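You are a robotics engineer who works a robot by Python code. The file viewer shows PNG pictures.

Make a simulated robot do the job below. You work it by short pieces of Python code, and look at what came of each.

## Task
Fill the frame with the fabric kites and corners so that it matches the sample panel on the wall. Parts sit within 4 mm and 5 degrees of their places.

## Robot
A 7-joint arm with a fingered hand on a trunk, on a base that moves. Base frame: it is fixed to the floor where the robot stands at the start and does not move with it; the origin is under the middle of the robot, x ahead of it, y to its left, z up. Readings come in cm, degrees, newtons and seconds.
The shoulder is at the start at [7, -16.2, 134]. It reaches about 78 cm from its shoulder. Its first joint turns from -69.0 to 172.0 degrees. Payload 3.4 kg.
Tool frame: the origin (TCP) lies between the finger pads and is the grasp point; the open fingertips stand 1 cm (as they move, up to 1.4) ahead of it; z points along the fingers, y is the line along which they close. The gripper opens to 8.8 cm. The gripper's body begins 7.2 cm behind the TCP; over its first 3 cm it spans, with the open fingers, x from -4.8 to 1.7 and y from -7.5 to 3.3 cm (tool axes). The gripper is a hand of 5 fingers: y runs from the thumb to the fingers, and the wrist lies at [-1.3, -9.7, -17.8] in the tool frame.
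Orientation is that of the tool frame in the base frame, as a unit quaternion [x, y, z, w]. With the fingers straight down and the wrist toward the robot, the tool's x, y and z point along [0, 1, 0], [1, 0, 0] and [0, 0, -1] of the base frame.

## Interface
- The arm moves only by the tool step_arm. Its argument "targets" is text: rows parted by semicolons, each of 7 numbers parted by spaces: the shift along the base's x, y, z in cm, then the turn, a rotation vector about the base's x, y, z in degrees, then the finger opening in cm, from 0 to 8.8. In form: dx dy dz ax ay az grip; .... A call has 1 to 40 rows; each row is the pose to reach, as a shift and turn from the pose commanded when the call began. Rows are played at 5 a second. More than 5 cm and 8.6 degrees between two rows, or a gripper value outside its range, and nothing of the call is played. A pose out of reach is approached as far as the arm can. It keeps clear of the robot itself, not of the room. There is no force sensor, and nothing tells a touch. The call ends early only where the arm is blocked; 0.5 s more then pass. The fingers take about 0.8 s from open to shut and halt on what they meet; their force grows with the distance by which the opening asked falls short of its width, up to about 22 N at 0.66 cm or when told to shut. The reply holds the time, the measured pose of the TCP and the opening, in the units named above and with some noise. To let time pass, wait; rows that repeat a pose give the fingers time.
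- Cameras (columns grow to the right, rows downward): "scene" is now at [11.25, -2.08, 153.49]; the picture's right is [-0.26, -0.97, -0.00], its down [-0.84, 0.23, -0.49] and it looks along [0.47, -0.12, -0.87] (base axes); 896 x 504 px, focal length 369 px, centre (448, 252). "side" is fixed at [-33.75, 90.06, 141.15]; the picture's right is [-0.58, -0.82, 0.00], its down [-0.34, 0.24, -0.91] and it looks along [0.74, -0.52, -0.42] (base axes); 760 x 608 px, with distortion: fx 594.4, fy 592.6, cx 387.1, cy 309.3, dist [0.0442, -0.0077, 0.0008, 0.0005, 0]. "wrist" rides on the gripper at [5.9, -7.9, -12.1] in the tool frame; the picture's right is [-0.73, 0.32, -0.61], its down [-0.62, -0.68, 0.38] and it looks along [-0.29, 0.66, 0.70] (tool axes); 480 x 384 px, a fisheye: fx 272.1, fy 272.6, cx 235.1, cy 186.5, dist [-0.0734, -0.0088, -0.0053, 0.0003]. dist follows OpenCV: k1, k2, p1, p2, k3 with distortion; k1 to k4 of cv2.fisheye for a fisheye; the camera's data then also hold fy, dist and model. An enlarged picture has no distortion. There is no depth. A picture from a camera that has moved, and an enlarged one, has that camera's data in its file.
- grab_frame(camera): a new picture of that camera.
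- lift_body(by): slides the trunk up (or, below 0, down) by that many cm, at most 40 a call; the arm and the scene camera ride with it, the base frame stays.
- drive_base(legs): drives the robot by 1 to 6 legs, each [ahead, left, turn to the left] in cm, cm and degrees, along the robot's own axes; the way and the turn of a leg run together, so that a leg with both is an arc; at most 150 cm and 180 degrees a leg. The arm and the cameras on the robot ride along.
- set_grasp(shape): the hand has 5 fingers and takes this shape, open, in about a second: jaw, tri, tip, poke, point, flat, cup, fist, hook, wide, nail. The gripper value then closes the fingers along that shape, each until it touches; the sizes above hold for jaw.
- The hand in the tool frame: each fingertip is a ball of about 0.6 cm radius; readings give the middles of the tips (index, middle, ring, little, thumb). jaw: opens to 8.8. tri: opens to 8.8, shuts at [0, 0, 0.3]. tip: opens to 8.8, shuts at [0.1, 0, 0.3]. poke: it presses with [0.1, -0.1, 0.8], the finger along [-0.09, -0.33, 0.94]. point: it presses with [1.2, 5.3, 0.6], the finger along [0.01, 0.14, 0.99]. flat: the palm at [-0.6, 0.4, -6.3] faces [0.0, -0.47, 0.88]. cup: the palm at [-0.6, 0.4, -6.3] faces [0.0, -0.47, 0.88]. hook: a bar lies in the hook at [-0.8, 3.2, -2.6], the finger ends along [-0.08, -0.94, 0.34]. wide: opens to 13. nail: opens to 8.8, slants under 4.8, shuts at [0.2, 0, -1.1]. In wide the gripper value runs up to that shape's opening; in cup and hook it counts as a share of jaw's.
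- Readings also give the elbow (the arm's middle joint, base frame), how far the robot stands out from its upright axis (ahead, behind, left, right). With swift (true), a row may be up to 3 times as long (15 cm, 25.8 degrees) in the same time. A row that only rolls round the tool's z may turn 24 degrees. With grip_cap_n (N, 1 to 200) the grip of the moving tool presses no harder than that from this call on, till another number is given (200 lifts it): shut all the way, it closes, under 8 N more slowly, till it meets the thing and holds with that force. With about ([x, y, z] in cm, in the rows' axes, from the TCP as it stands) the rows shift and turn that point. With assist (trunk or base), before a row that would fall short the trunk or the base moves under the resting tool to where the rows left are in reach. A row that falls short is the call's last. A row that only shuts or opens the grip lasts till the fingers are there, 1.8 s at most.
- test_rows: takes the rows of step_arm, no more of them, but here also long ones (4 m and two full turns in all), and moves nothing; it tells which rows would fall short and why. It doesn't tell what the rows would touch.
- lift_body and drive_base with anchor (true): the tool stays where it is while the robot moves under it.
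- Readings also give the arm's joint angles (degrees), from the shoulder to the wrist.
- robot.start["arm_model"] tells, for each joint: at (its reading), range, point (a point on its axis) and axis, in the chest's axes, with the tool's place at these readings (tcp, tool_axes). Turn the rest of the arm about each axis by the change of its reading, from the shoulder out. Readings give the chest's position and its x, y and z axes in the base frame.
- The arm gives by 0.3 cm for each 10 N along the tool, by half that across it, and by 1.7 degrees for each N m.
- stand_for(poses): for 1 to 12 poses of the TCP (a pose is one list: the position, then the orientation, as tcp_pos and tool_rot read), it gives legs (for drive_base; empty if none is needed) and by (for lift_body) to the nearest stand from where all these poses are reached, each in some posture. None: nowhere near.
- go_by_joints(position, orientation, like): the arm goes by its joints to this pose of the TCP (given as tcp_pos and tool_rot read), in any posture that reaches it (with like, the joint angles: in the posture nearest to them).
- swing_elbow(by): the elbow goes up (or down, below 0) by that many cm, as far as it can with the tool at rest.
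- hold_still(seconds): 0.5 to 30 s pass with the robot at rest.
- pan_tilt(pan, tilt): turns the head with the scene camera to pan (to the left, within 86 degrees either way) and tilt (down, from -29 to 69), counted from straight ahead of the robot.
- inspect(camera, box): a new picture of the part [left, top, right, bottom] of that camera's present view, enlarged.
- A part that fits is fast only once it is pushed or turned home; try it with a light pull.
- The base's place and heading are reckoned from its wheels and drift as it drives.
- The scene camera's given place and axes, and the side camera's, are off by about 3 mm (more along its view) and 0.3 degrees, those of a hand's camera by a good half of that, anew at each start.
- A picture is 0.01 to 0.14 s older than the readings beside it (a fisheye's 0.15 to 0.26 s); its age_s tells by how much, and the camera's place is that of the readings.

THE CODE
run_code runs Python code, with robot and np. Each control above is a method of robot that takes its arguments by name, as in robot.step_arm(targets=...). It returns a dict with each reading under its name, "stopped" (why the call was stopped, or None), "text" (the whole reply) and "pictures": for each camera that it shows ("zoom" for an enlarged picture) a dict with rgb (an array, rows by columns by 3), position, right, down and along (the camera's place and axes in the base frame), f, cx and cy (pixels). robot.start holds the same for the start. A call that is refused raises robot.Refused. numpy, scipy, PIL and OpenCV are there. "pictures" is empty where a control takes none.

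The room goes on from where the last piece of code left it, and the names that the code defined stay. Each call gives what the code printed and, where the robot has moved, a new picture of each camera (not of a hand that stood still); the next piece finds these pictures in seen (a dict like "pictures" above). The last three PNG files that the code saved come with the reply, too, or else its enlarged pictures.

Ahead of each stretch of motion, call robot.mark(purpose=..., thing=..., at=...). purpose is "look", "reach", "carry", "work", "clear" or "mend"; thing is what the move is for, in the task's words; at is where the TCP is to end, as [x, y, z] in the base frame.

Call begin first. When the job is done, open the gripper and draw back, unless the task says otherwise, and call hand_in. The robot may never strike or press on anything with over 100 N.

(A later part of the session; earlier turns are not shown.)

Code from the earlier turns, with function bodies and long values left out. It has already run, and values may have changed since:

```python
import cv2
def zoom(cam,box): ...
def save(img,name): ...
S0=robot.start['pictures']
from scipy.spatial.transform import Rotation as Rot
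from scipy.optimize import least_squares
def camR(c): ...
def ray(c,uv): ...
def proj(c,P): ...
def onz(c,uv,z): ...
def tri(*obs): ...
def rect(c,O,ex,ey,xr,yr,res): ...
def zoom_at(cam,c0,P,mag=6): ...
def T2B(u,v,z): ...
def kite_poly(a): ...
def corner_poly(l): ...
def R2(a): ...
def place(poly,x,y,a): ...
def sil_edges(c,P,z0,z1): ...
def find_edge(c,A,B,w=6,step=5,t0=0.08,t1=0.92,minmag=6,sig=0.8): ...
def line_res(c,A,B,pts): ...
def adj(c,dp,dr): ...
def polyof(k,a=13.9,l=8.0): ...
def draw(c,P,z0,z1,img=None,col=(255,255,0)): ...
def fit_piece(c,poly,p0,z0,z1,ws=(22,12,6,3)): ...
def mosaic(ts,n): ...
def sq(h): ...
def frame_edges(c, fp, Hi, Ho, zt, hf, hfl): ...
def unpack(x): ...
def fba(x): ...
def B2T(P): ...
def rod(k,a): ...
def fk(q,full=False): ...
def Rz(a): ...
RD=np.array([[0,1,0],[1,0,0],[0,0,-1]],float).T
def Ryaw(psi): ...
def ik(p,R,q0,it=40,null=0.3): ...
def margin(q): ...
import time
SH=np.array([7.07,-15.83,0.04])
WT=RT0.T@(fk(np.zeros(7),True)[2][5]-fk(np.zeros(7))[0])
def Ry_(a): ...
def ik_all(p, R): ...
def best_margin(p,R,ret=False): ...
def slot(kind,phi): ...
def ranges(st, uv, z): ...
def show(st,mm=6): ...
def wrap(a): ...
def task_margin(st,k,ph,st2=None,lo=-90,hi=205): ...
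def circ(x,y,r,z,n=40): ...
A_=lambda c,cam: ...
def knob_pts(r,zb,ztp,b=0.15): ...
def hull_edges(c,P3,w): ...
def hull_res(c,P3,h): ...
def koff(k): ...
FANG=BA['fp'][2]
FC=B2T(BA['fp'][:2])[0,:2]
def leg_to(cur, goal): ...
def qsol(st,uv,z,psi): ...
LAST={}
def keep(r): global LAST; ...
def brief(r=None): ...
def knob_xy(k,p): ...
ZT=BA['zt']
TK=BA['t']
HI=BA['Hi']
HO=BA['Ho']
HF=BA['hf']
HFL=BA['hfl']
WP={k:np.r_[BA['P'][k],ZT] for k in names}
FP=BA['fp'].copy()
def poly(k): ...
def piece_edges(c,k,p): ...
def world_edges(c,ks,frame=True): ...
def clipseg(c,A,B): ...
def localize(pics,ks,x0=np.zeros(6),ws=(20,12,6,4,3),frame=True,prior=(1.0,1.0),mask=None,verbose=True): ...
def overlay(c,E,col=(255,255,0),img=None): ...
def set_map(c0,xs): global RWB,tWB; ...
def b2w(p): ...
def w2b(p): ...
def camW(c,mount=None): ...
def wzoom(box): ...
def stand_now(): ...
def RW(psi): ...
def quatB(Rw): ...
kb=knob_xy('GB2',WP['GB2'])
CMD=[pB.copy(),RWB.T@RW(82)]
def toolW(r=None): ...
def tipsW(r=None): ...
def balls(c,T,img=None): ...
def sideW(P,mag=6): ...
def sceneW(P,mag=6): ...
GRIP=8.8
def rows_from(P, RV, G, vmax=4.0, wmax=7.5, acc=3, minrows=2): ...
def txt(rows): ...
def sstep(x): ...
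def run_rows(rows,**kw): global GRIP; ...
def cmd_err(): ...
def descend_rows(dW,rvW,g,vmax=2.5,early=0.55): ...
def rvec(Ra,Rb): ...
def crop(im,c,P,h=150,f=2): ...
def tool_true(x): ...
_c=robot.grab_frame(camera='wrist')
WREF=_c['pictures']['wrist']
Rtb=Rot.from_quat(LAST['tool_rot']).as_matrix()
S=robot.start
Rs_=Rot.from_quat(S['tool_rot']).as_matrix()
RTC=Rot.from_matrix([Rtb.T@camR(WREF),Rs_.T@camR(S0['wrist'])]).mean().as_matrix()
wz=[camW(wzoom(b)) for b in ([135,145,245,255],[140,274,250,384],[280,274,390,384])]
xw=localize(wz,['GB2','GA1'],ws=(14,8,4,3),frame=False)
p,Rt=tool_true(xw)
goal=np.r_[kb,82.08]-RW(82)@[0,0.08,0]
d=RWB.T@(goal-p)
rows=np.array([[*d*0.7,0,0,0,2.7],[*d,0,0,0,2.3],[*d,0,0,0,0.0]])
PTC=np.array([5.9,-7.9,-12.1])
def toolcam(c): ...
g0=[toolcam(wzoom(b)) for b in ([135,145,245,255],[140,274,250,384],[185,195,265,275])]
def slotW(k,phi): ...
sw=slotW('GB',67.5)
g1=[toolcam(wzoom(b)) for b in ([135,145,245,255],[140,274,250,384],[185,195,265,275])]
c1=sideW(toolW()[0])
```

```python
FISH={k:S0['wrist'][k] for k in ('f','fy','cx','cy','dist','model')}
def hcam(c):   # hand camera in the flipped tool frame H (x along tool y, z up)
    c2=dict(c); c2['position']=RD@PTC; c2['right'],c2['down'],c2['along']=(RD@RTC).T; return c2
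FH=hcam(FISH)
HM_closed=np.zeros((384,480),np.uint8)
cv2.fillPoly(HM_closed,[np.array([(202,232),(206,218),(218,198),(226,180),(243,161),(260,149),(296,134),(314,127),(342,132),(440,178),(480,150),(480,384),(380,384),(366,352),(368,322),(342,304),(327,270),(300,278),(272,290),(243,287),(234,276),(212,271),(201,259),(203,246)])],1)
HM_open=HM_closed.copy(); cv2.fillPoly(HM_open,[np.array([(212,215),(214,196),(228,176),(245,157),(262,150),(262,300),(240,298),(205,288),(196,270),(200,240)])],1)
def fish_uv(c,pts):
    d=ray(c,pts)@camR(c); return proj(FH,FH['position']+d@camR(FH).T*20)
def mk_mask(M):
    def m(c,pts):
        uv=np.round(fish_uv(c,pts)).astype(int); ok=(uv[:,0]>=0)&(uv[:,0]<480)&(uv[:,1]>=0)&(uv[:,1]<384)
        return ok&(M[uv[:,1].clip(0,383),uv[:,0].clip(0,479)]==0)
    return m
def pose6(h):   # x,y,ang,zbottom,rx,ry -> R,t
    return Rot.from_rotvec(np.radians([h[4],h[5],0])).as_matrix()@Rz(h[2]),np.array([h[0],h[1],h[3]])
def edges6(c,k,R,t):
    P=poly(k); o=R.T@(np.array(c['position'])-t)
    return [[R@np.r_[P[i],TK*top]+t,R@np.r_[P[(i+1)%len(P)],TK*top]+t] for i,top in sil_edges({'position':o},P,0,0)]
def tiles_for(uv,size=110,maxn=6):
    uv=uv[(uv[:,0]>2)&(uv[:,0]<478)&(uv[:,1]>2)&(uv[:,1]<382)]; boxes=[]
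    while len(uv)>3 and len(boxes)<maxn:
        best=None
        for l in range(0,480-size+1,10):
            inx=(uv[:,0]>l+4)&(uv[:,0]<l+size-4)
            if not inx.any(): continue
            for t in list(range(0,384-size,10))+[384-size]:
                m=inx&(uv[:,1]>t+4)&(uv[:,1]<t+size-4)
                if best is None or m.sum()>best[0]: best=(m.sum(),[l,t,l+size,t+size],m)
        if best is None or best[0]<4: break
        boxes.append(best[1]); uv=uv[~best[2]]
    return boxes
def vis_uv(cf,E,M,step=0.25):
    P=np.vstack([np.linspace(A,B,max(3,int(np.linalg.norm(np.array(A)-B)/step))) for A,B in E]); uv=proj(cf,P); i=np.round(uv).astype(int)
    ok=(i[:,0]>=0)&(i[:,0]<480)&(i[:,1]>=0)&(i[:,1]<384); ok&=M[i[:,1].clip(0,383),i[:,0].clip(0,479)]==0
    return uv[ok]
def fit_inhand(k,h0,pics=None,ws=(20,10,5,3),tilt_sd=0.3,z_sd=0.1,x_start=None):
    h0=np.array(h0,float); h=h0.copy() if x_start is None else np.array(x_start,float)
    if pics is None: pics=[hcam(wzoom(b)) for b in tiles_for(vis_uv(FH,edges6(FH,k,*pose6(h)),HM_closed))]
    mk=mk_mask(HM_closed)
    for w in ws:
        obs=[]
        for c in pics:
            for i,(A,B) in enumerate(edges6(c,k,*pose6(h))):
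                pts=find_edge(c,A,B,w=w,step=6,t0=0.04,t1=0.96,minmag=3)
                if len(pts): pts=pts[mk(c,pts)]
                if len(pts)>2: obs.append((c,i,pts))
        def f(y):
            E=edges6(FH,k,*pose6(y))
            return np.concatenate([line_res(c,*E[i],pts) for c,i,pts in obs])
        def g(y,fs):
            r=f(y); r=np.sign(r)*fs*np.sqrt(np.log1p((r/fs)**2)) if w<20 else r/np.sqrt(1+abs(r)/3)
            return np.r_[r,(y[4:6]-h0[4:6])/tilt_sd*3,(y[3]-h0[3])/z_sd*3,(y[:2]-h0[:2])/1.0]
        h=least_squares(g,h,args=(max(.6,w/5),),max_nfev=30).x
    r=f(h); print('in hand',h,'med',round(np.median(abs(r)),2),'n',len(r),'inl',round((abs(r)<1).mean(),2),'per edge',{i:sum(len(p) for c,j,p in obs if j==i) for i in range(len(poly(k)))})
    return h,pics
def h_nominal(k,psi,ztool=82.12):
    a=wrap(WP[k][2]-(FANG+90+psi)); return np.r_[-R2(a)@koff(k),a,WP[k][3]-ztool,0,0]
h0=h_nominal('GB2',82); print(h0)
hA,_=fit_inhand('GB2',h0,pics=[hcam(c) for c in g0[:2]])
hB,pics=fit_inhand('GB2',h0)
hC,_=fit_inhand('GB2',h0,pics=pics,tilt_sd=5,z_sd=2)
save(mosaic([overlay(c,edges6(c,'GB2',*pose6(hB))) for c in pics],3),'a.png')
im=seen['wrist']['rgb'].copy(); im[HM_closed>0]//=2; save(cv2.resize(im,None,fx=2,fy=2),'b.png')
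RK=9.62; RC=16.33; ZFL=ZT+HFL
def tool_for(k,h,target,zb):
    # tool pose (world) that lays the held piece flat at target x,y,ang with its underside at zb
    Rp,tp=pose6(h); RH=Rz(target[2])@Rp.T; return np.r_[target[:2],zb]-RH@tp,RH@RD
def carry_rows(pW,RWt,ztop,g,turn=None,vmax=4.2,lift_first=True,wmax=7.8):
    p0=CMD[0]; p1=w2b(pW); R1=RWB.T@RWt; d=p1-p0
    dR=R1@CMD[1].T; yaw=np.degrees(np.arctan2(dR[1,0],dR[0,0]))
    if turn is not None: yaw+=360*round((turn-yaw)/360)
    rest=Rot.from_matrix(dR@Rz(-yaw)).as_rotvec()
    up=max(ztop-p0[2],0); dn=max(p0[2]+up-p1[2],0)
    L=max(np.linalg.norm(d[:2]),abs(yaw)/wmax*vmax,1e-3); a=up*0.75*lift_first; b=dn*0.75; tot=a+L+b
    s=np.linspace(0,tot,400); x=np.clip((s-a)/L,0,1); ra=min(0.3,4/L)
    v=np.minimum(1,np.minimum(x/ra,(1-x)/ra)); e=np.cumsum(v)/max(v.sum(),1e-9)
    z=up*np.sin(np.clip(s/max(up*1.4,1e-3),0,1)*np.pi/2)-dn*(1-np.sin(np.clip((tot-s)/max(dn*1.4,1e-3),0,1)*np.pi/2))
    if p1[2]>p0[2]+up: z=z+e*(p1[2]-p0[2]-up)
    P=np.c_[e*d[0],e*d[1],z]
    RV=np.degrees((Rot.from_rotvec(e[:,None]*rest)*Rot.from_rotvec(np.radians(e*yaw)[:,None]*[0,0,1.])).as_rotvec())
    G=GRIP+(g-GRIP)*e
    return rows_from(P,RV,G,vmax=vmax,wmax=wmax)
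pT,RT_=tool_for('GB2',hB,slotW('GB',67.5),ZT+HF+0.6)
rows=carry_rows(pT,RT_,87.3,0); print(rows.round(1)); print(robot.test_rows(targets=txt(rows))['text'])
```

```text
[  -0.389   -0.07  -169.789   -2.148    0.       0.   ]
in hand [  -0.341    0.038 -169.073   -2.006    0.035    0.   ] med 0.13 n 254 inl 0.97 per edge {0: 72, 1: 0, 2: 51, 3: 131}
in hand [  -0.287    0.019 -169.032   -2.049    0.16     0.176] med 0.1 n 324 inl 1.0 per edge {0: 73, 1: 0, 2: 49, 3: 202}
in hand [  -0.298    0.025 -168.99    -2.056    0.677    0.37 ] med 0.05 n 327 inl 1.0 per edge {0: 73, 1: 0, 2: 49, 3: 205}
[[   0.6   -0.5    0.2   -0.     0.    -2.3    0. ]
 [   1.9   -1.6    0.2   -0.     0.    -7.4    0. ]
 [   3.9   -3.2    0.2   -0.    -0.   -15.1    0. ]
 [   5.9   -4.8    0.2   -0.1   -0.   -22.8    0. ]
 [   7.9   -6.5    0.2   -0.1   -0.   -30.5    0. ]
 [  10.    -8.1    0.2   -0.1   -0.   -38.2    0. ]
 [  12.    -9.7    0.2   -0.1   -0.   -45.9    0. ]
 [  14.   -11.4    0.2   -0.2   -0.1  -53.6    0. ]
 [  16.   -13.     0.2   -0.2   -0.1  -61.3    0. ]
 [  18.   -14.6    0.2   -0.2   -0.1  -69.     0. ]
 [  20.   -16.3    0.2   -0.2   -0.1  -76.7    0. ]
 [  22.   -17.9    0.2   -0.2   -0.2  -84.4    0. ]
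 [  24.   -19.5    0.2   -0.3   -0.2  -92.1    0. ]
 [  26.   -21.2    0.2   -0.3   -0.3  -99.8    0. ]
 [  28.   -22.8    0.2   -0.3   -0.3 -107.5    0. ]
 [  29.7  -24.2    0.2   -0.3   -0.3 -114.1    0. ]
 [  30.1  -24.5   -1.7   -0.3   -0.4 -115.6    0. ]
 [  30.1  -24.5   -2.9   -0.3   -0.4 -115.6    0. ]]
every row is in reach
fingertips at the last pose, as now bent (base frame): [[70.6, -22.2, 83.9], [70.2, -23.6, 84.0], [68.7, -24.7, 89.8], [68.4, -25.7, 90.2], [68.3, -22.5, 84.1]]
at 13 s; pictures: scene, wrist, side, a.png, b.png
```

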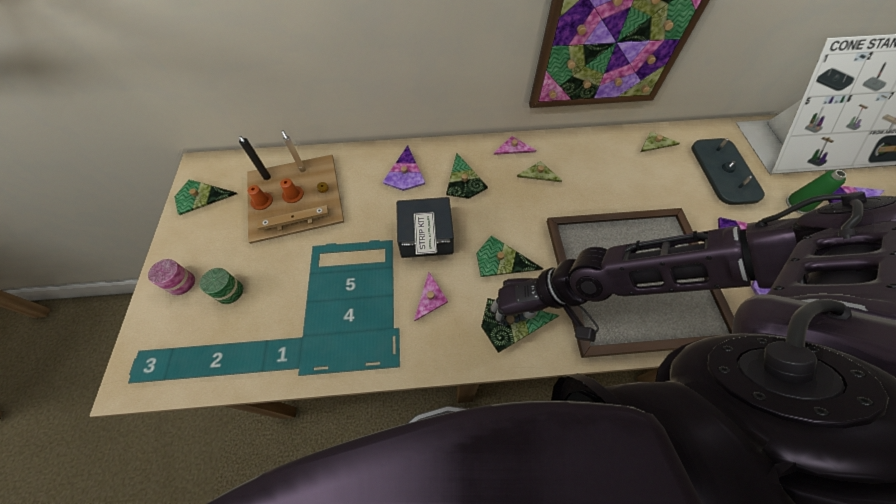

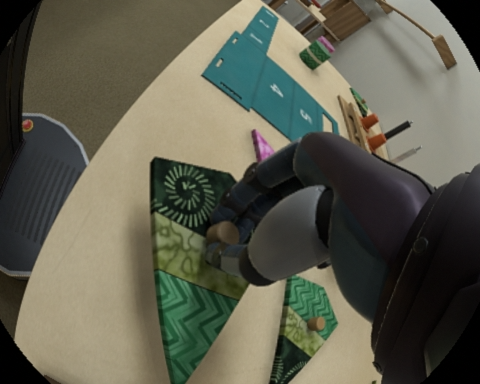

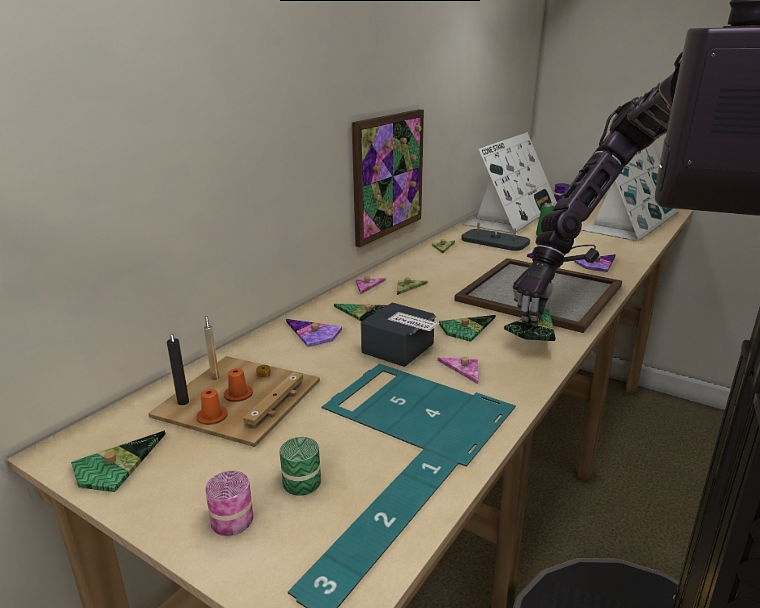

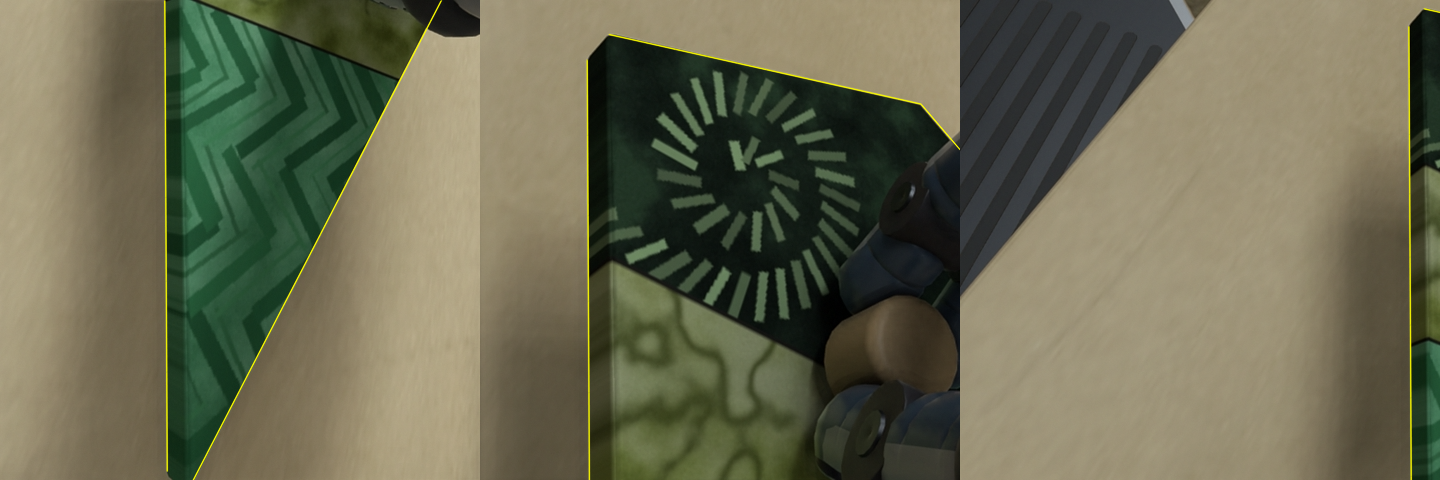

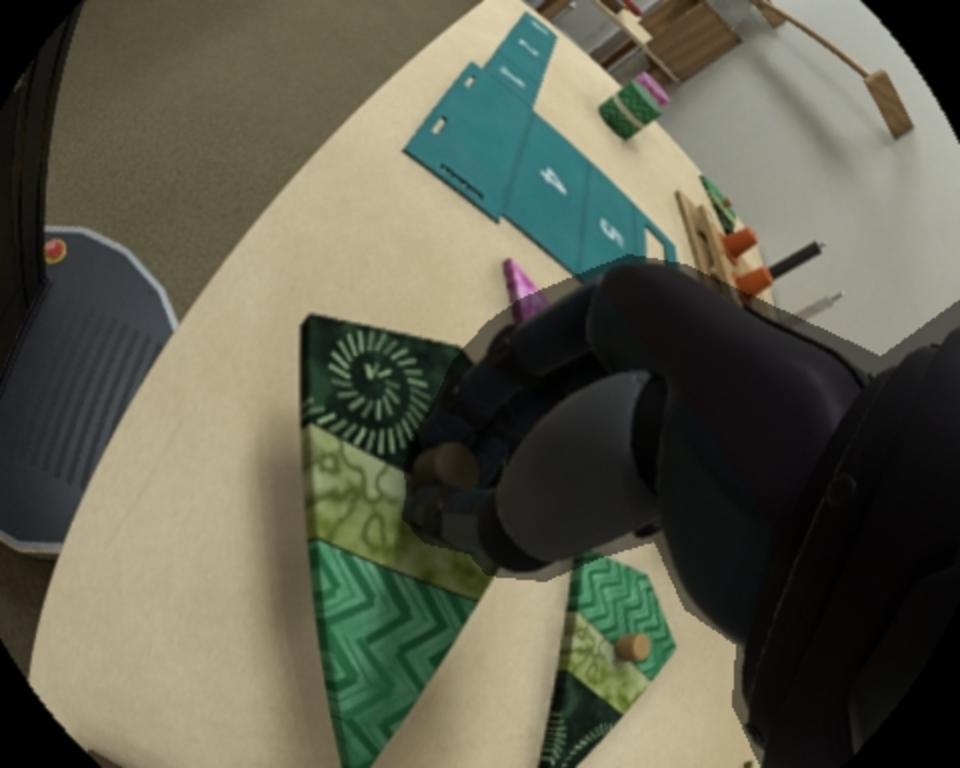

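```python
def rows_from(P,RV,G,vmax=4.0,wmax=7.5,a0=0.25,a1=0.12,minrows=2):
    Rr=Rot.from_rotvec(np.radians(RV)); dth=np.degrees((Rr[1:]*Rr[:-1].inv()).magnitude())
    ds=np.maximum(np.maximum(np.linalg.norm(np.diff(P,axis=0),axis=1)/vmax,dth/wmax),np.abs(np.diff(G))/2.5)+1e-9
    s=np.r_[0,np.cumsum(ds)]; L=s[-1]; sm=(s[1:]+s[:-1])/2
    v=np.minimum(1,np.minimum(np.sqrt(2*a0*sm),np.sqrt(2*a1*(L-sm))))
    tt=np.r_[0,np.cumsum(ds/v)]; n=max(minrows,int(np.ceil(tt[-1])))
    t=np.arange(1,n+1)/n*tt[-1]
    Q=Rr.as_quat(); Q*=np.cumprod(np.r_[1,np.sign((Q[1:]*Q[:-1]).sum(1))])[:,None]
    rv=np.degrees(Rot.from_quat(np.column_stack([np.interp(t,tt,X) for X in Q.T])).as_rotvec())
    return np.column_stack([*[np.interp(t,tt,X) for X in P.T],rv,np.interp(t,tt,G)])
rows=carry_rows(pT,RT_,87.3,0); print(rows[-7:].round(1),len(rows))
run_rows(rows); brief(); print(cmd_err())
HOLD=('GB2',hB)
```

```text
[[  27.   -21.9    0.2   -0.3   -0.3 -103.5    0. ]
 [  28.3  -23.     0.2   -0.3   -0.3 -108.6    0. ]
 [  29.4  -23.9    0.2   -0.3   -0.3 -112.7    0. ]
 [  30.1  -24.5   -0.4   -0.3   -0.4 -115.5    0. ]
 [  30.1  -24.5   -1.7   -0.3   -0.4 -115.6    0. ]
 [  30.1  -24.5   -2.5   -0.3   -0.4 -115.6    0. ]
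 [  30.1  -24.5   -2.9   -0.3   -0.4 -115.6    0. ]] 22
t 18.2 | tcp_pos [69.46, -22.76, 84.15] | tool_rot [0.774, 0.634, -0.001, 0.001] | grip_width 0.65 | fingertips [[0.8, 1.0, 0.39], [-0.77, 0.78, 0.28], [-2.23, -0.41, -5.49], [-3.05, -0.5, -5.89], [0.07, -1.17, 0.32]] | joint angles [13.8, 53.7, -28.9, 51.6, 35.2, -30.3, 48.4] | elbow [37.55, -24.69, 115.91] | robot x, y, heading [3.99, 2.01, 32.5] | chest position [4.15, 1.39, 134.05] | stands out [45.7, 26.1, 26.1, 61.0] | 
(array([-0.039,  0.   , -0.109]), array([0.03 , 0.157, 0.011]))
at 18 s; pictures: scene, wrist, side
```

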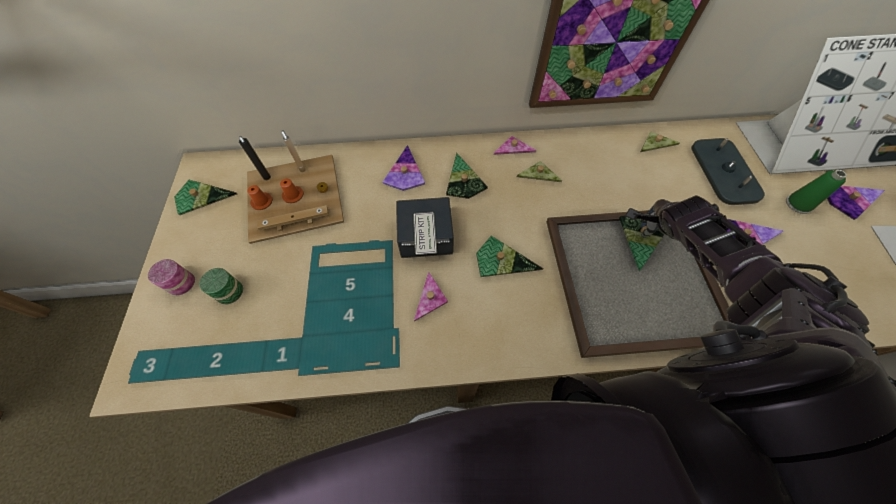

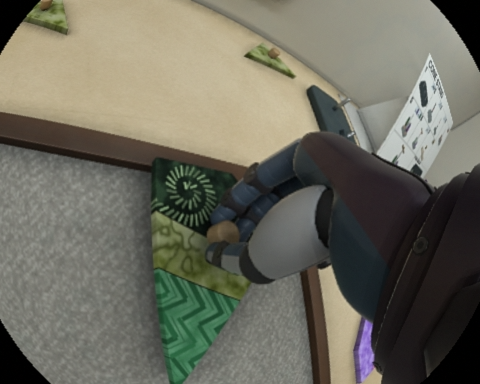

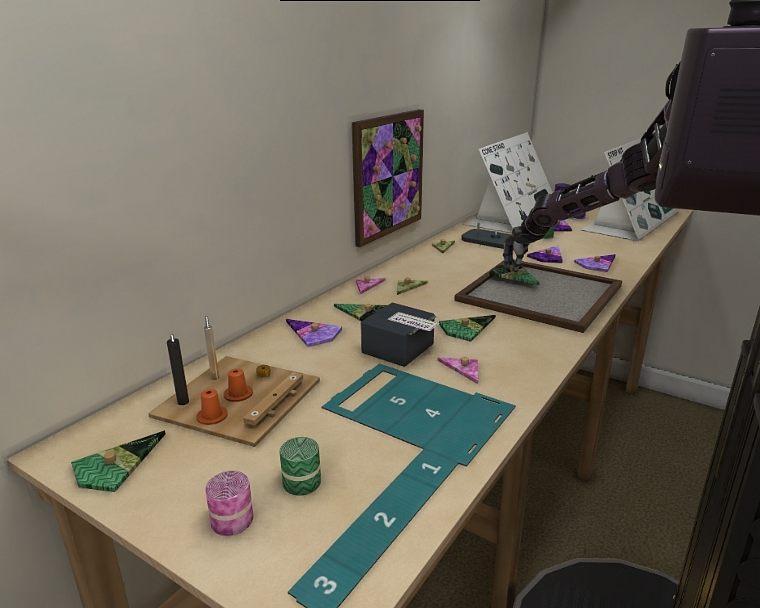

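```python
def prism(P,z0,z1,R=np.eye(3),t=np.zeros(3)):
    e=np.roll(P,-1,0)-P; n=np.c_[e[:,1],-e[:,0]]; n/=np.linalg.norm(n,axis=1,keepdims=True)
    N=np.vstack([np.c_[n,np.zeros(len(n))],[0,0,1],[0,0,-1]]); D=np.r_[(n*P).sum(1),z1,-z0]
    N=N@R.T; return N,D+N@t
def hit_prism(o,X,pr,m):
    N,D=pr; num=(D+m)-N@o; den=(X-o)@N.T
    with np.errstate(divide='ignore',invalid='ignore'): t=num/den
    te=np.where(den<0,t,-np.inf).max(1); tx=np.where(den>0,t,np.inf).min(1)
    return (te<tx)&(te<1)&(tx>0)
def hit_caps(o,X,caps):
    h=np.zeros(len(X),bool); d=X-o; L=np.linalg.norm(d,axis=1); d=d/L[:,None]
    for a,b,r in caps:
        for c in np.linspace(a,b,max(2,int(np.linalg.norm(np.array(b)-a)/(r*0.6))+1)):
            t=np.clip(d@(c-o),0,L); h|=np.linalg.norm(o+d*t[:,None]-c,axis=1)<r
    return h
OCT=circ(0,0,0.9,0,8)[:,:2]
def static_occ(skip=()):
    O={}
    for k,p in WP.items():
        if k in skip: continue
        O[k]=prism(place(poly(k),*p[:3]),p[3],p[3]+TK); O[k+'k']=prism(OCT+knob_xy(k,p),p[3]+TK,p[3]+2.55)
    Po=place(sq(HO),*FP); Pi=place(sq(HI),*FP)
    for i in range(4): j=(i+1)%4; O['F%d'%i]=prism(np.array([Po[i],Po[j],Pi[j],Pi[i]]),ZT,ZT+HF)
    O['box']=prism(np.array([T2B(u,v,0)[:2] for u,v in ((-8.5,55),(4.5,55),(4.5,67.5),(-8.5,67.5))]),ZT,87.6)
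    O['cone']=prism(OCT*3.3+T2B(88.7,62.4,0)[:2],ZT,91.5)
    return O
def arm_caps():
    p,R=toolW(); f=lambda v:p+R@np.array(v,float); T=np.array(LAST['fingertips'])
    el=b2w(LAST['elbow']); Cx=np.array(LAST['chest axes']).T; ch=lambda v:b2w(np.array(LAST['chest position'])+Cx@np.array(v,float))
    caps=[(f(T[i]),f([T[i][0],T[i][1]+2.3,-2.2]),1.25) for i in (0,1)]+[(f([T[i][0],T[i][1]+2.3,-2.2]),f([T[i][0],2.4,-7]),1.35) for i in (0,1)]
    caps+=[(f(T[4]),f([0,T[4][1]-2,-2.5]),1.3),(f([0,T[4][1]-2,-2.5]),f([0,-4.5,-8]),2.2),(f([-2.8,1.5,-5]),f([-2.8,0,-5]),2.2),(f([-1.3,0.5,-7.5]),f([-1.3,-5,-12]),4.3),(f([-1.3,-5,-12]),f(WT),4.8),(f(PTC),f([-1.3,-7,-14]),3.0),(f(WT),el,6.5),(el,ch(SH),8.5),(ch([5,-12,0]),ch([3,15,0]),9.5)]
    return caps
def world_items(c,skip=()):
    E=[]
    for k in WP:
        if k not in skip: E+=[(k,A,B) for A,B in piece_edges(c,k,WP[k])]
    return E+[('F%d'%(i//2),A,B) for i,(A,B) in enumerate(frame_edges(c,FP,HI,HO,ZT,HF,HFL))]
def visible(c,own,X,occ,caps=None,held=None):
    o=np.array(c['position']); v=np.ones(len(X),bool)
    for k,pr in occ.items():
        if k==own or (own[0]=='F' and k[0]=='F'): continue
        v&=~hit_prism(o,X,pr,0.03)
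    if held is not None and own!='held': v&=~hit_prism(o,X,held,0.3)
    if caps: v&=~hit_caps(o,X,caps)
    return v
def on_edge(c,A,B,pts):
    d=ray(c,pts); o=np.array(c['position']); e=(B-A)/np.linalg.norm(B-A); w=o-A; b=d@e
    return A+(((w@e)-b*(d@w))/(1-b*b))[:,None]*e
def edge_obs(c,own,A,B,w,occ,caps,held,M=None,step=7,minmag=3):
    s=clipseg(c,A,B)
    if s is None: return np.zeros((0,2))
    L=np.linalg.norm(s[1]-s[0]); m=min(0.35/L,0.2)
    pts=find_edge(c,*s,w=w,step=step,t0=m,t1=1-m,minmag=minmag)
    if len(pts):
        ok=visible(c,own,on_edge(c,*s,pts),occ,caps,held)
        if M is not None: ok&=mk_mask(M)(c,pts)
        pts=pts[ok]
    return pts
def cam_at(c,R,t):   # hand camera picture placed by the pose of H
    c2=dict(c); c2['position']=t+R@(RD@PTC); c2['right'],c2['down'],c2['along']=(R@RD@RTC).T; return c2
def rob(r,fs): return np.sign(r)*fs*np.sqrt(np.log1p((r/fs)**2))
def measure(hold=None,use=('wrist','side','scene'),M=None,ws=(18,9,5,3),focus=None,show=True,near=30,hs=(0.15,0.15,1.0,0.08,0.5,0.5),wrist_only_check=True):
    global DBG
    M=(HM_closed if hold else HM_open) if M is None else M
    t0=b2w(CMD[0]); R0=RWB@CMD[1]@RD.T
    k,h0=hold if hold else (None,np.zeros(6)); skip=(k,) if hold else ()
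    occ=static_occ(skip); caps=arm_caps()
    def un(x):
        R=Rot.from_rotvec(np.radians(x[3:6])).as_matrix()@R0; t=t0+x[:3]; Rp,tp=pose6(h0+x[6:12]); return R,t,R@Rp,t+R@tp
    x=np.zeros(18); R,t,Rp,tp=un(x); cf=cam_at(FISH,R,t)
    held=prism(poly(k),0,TK,Rp,tp) if hold else None
    UV=[]
    for own,A,B in world_items(cf,skip):
        X=np.linspace(A,B,int(np.linalg.norm(A-B)/0.3)); X=X[visible(cf,own,X,occ,None,held)&(np.linalg.norm(X-t,axis=1)<near)]
        if len(X):
            uv=proj(cf,X); i=np.round(uv).astype(int); ok=(i[:,0]>=0)&(i[:,0]<480)&(i[:,1]>=0)&(i[:,1]<384); ok&=M[i[:,1].clip(0,383),i[:,0].clip(0,479)]==0; UV.append(uv[ok])
    if hold: UV+=[vis_uv(FH,edges6(FH,k,*pose6(h0)),M,0.1)]
    pics=[('wrist',wzoom(b)) for b in tiles_for(np.vstack(UV),110,8)]
    if hold and 'side' in use: pics.append(('side',sideW(tp)))
    if hold and 'scene' in use:
        pics.append(('scene',sceneW(tp))); pics.append(('scene',sceneW(np.r_[FP[:2],81],2.3)))
    def cams(x):
        R,t,_,_=un(x); return [cam_at(c,R,t) if n=='wrist' else (adj(c,x[12:15],x[15:18]) if n=='scene' else c) for n,c in pics]
    sdv=np.r_[0.3,0.3,0.15,0.15,0.15,0.4,hs,0.1,0.1,0.05,0.06,0.06,0.15]
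    def resid(x,obs):
        cs=cams(x); _,_,Rp,tp=un(x); out=[]
        for j,own,A,B,pts,wt in obs:
            if own=='held': A,B=Rp@A+tp,Rp@B+tp
            out.append(line_res(cs[j],A,B,pts))
        return out
    def solve(x,obs,fs):
        W=np.concatenate([np.full(len(o[4]),o[5]) for o in obs])
        return least_squares(lambda y:np.r_[W*rob(np.concatenate(resid(y,obs)),fs),y/sdv*1.5],x,max_nfev=20)
    for w in ws:
        R,t,Rp,tp=un(x); obs=[]; held=prism(poly(k),0,TK,Rp,tp) if hold else None
        for j,((n,_),c) in enumerate(zip(pics,cams(x))):
            wj=w if n=='wrist' else max(2.5,w*0.4); kw=dict(caps=None,M=M) if n=='wrist' else dict(caps=caps,M=None)
            if n!='side':
                for own,A,B in world_items(c,skip):
                    s=clipseg(c,A,B)
                    if s is None or (n=='wrist' and min(np.linalg.norm(np.linspace(A,B,8)-t,axis=1))>near*1.5): continue
                    pts=edge_obs(c,own,A,B,wj,occ,held=held,**kw)
                    if len(pts)>2: obs.append((j,own,*s,pts,1.0))
            if hold:
                for A,B in edges6(c,k,Rp,tp):
                    pts=edge_obs(c,'held',A,B,wj,occ,held=None,step=6 if n=='wrist' else 4,**kw)
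                    if len(pts)>2: obs.append((j,'held',Rp.T@(A-tp),Rp.T@(B-tp),pts,1.0 if n=='wrist' else 1.5))
        r=solve(x,obs,max(0.6,w/4)); x=r.x
    R,t,Rp,tp=un(x); rs=resid(x,obs)
    stat={}
    for o,e in zip(obs,rs): stat.setdefault((pics[o[0]][0],'held' if o[1]=='held' else 'world'),[]).append(e)
    print(' fit:',' '.join('%s/%s n%d med%.2f inl%.2f;'%(*a,len(np.concatenate(b)),np.median(abs(np.concatenate(b))),(abs(np.concatenate(b))<1).mean()) for a,b in stat.items()))
    print(' tool - commanded',x[:6],'in-hand change',x[6:12] if hold else '')
    out=dict(p=t,R=R@RD,x=x)
    def pp(Rp,tp): a=np.degrees(np.arctan2(Rp[1,0],Rp[0,0])); return np.r_[tp[:2],a,tp[2],np.degrees(Rot.from_matrix(Rp@Rz(-a)).as_rotvec())[:2]]
    if hold:
        out.update(h=h0+x[6:12],piece=pp(Rp,tp)); print(' piece',out['piece'])
        if wrist_only_check and len(use)>1:
            xw=solve(x,[o for o in obs if pics[o[0]][0]=='wrist'],0.75).x; print(' hand camera alone, minus all',pp(*un(xw)[2:])-out['piece'])
    if show:
        ims=[]
        for j,c in enumerate(cams(x)):
            im=c['rgb'].copy()
            for o,e in zip(obs,rs):
                if o[0]==j:
                    for q,ee in zip(o[4],e): cv2.circle(im,(int(round(q[0])),int(round(q[1]))),2 if pics[j][0]=='wrist' else 1,(0,255,0) if abs(ee)<1 else (255,0,0),-1)
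            ims.append(cv2.resize(im,(320,320),interpolation=cv2.INTER_AREA) if pics[j][0]=='wrist' else (crop(im,c,tp,160,1) if c['f']>1500 else cv2.resize(im[:,196:700],(320,320),interpolation=cv2.INTER_AREA)))
        save(mosaic(ims,4),'m.png')
    return out
t_=time.time(); m=measure(HOLD); print('slot',slotW('GB',67.5),time.time()-t_)
```

```text
fit: wrist/world n675 med0.28 inl0.97; wrist/held n316 med0.23 inl0.86; side/held n121 med0.39 inl0.93; scene/world n327 med0.13 inl0.99; scene/held n140 med0.37 inl0.83;
 tool - commanded [ 0.091  0.032 -0.107 -0.018  0.153  0.462] in-hand change [ 0.048 -0.036 -0.962 -0.008 -0.612  0.188]
 piece [ 69.087 -23.284 178.267  82.095  -0.58    0.462]
 hand camera alone, minus all [ 0.002 -0.008  0.177 -0.035 -0.23  -0.773]
slot [ 68.961 -23.267 178.769] 17.86819863319397
at 18 s; pictures: m.png
```

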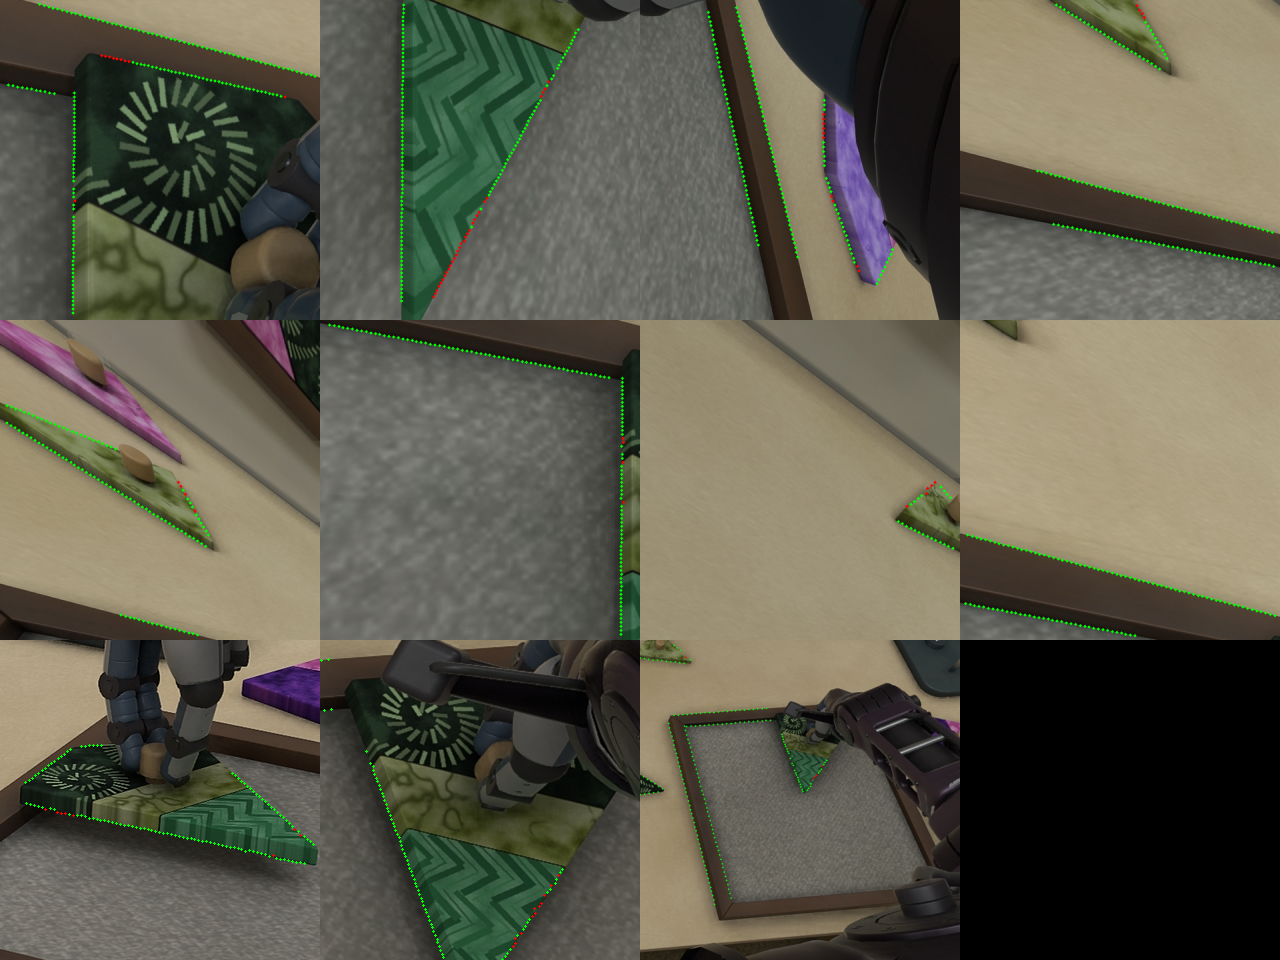

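```python
def lower_rows(m,target,zb,tilt_gain=0.0,lead=0.3):
    pc=m['piece']; dyaw=wrap(target[2]-pc[2]); rv=np.r_[-tilt_gain*pc[4:6],dyaw]
    Rr=Rot.from_rotvec(np.radians(rv)).as_matrix(); c0=np.r_[pc[:2],pc[3]]
    d=np.r_[target[:2],zb]+Rr@(m['p']-c0)-m['p']; d=RWB.T@d; rv=RWB.T@rv
    print(' shift',d,'turn',rv)
    fr=[(0.7,0.04),(1,0.14),(1,0.33),(1,0.56),(1,0.78),(1,0.93),(1,1)]
    return np.array([[a*d[0],a*d[1],b*d[2],*(a*rv),0] for a,b in fr])
sw=slotW('GB',67.5); m['piece'][2]+=0.08
run_rows(lower_rows(m,sw,ZFL-0.02)); brief()
HOLD=('GB2',m['h']); m=measure(HOLD,ws=(10,5,3)); print('slot',sw,ZFL)
```

```text
shift [-0.126  0.017 -1.381] turn [0.    0.    0.423]
t 19.9 | tcp_pos [69.39, -22.77, 83.3] | tool_rot [0.772, 0.636, 0.001, 0.002] | grip_width 0.76 | fingertips [[0.82, 0.9, 0.36], [-0.79, 0.75, 0.23], [-2.13, -0.39, -5.46], [-3.05, -0.5, -5.89], [0.05, -1.17, 0.16]] | joint angles [15.3, 51.9, -29.7, 47.5, 36.3, -27.6, 45.7] | elbow [37.48, -23.82, 115.15] | robot x, y, heading [3.98, 2.01, 32.5] | chest position [3.93, 1.58, 134.17] | stands out [45.7, 26.1, 26.1, 60.9] | 
 fit: wrist/held n262 med0.21 inl0.88; wrist/world n458 med0.73 inl0.63; side/held n112 med0.61 inl0.70; scene/world n349 med0.28 inl0.97; scene/held n118 med1.10 inl0.45;
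 tool - commanded [-0.015 -0.045  0.141 -0.469 -0.519  0.546] in-hand change [ 0.078 -0.019  0.162 -0.117 -0.381 -0.404]
 piece [ 68.954 -23.395 178.939  80.843  -1.483  -0.54 ]
 hand camera alone, minus all [ 0.047 -0.231 -0.442 -0.099  0.72   0.849]
slot [ 68.961 -23.267 178.769] 80.73441516422999
at 20 s; pictures: scene, wrist, side, m.png
```

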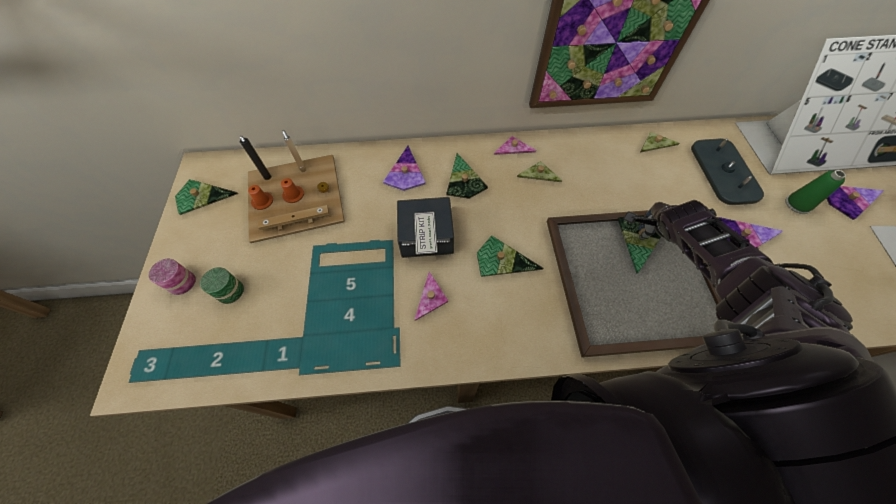

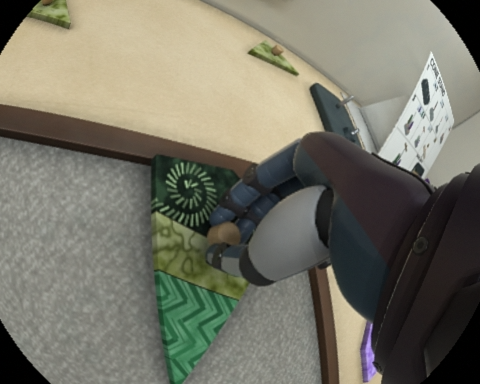

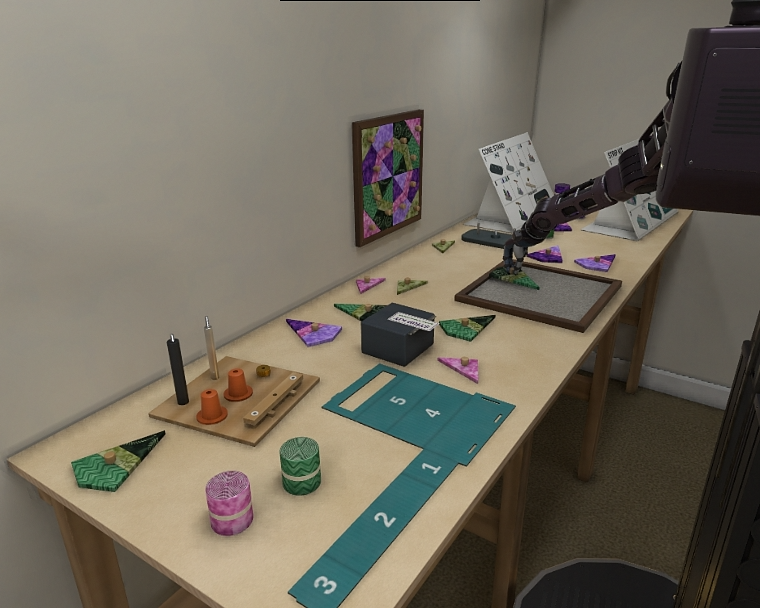

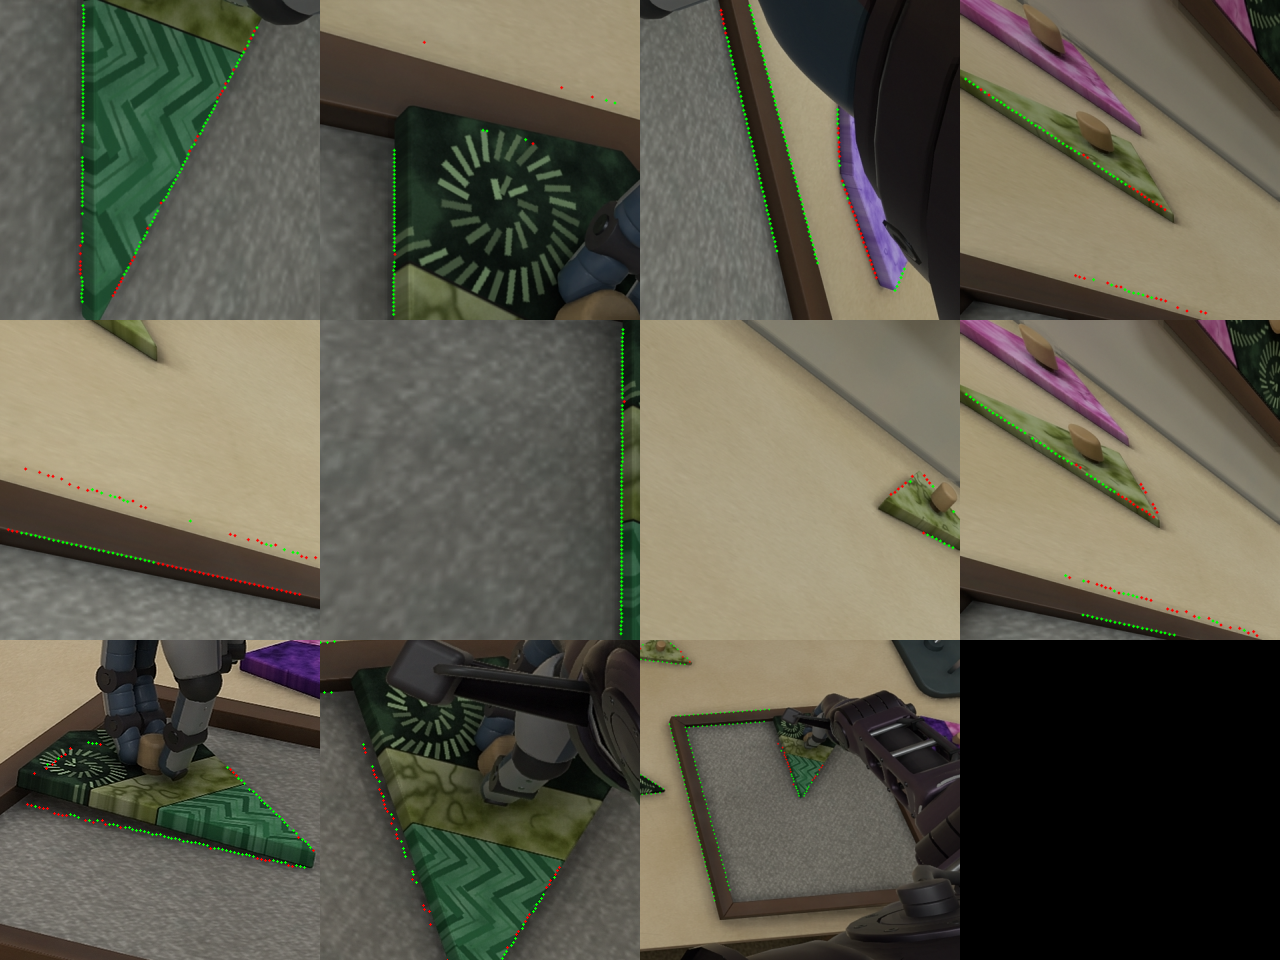

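```python
tp=np.r_[sw[:2],81.5]
c1=sideW(tp); c2=sceneW(tp)
w1=wzoom([120,120,200,200]); w2=wzoom([180,130,260,210])
save(mosaic([crop(c1['rgb'],c1,tp+[3,3,0],110,3),crop(c2['rgb'],c2,tp+[3,3,0],110,3),w1['rgb'],w2['rgb']],2),'a.png')
cw=robot.grab_frame(camera='wrist')['pictures']['wrist']; Rc=camR(cw)@RTC.T; print(cw['position']-Rc@PTC,CMD[0],rvec(Rc,CMD[1]))
```

```text
[ 69.501 -22.868  83.416] [ 69.373 -22.744  82.878] [ 0.075 -0.129 -0.176]
at 20 s; pictures: a.png
```

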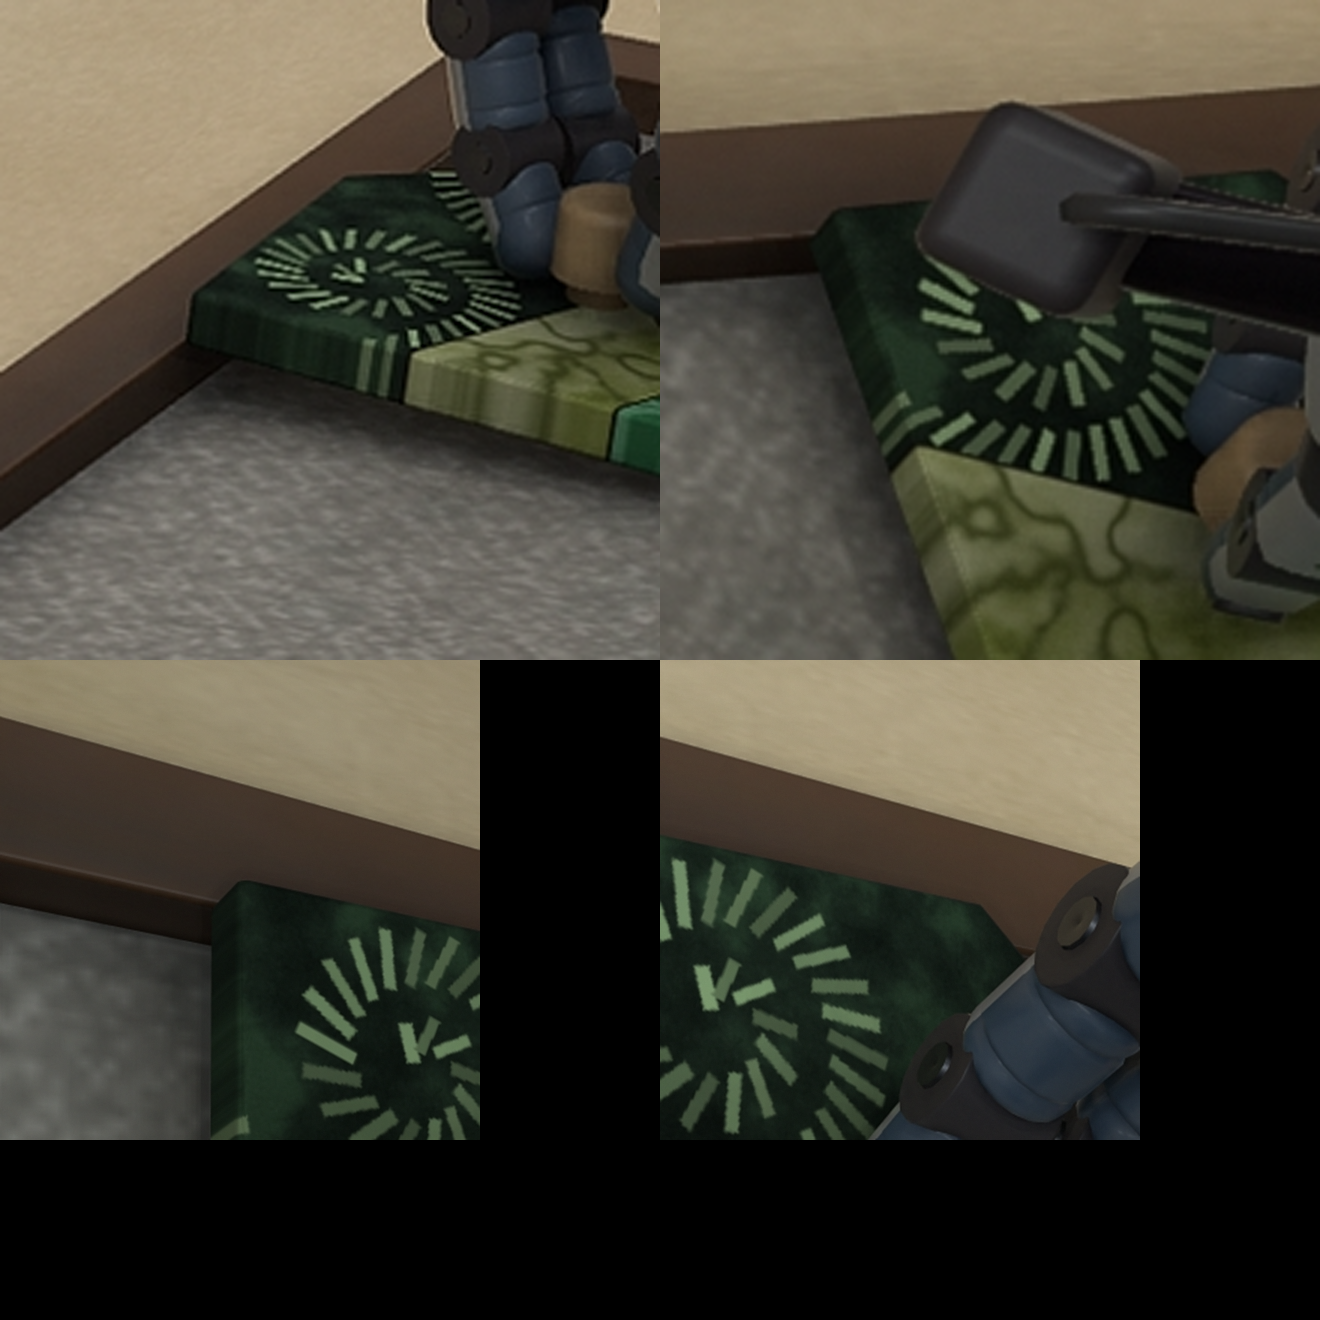

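```python
_c=[CMD[0].copy(),CMD[1].copy()]; CMD[0]=CMD[0]+[0.08,-0.05,0.47]
m=measure(HOLD,ws=(18,9,5,3),hs=(0.15,0.15,1.0,0.15,2,2)); CMD[0]=_c[0]
def gaps(k,pc,others=None):
    # least distance of the underside's corners to each wall
    R=Rot.from_rotvec(np.radians([pc[4],pc[5],0])).as_matrix()@Rz(pc[2]) if len(pc)>4 else Rz(pc[2])
    P=np.c_[poly(k),np.zeros(len(poly(k)))]@R.T+np.r_[pc[:2],pc[3]]
    T=B2T(P); return np.c_[HI-abs(T[:,0]-FC[0]),HI-abs(T[:,1]-FC[1]),T[:,2]-ZFL]
print(gaps('GB2',m['piece']),'rim above floor',HF-HFL)
```

```text
fit: wrist/held n323 med0.22 inl0.88; wrist/world n635 med0.19 inl0.98; side/held n118 med0.47 inl0.92; scene/world n340 med0.16 inl0.99; scene/held n136 med0.29 inl0.89;
 tool - commanded [ 0.071  0.119 -0.068  0.163 -0.156 -0.025] in-hand change [-0.009  0.071  1.64   0.108  2.914 -2.826]
 piece [ 69.037 -23.151 179.797  81.33    1.875  -3.21 ]
 hand camera alone, minus all [ 0.033 -0.007 -0.183 -0.017 -0.873  0.169]
[[14.194 14.064  0.072]
 [ 4.467  4.002  0.618]
 [ 8.641 -0.017  0.919]
 [14.287  0.089  0.971]] rim above floor 0.8744703978663058
at 20 s; pictures: m.png
```

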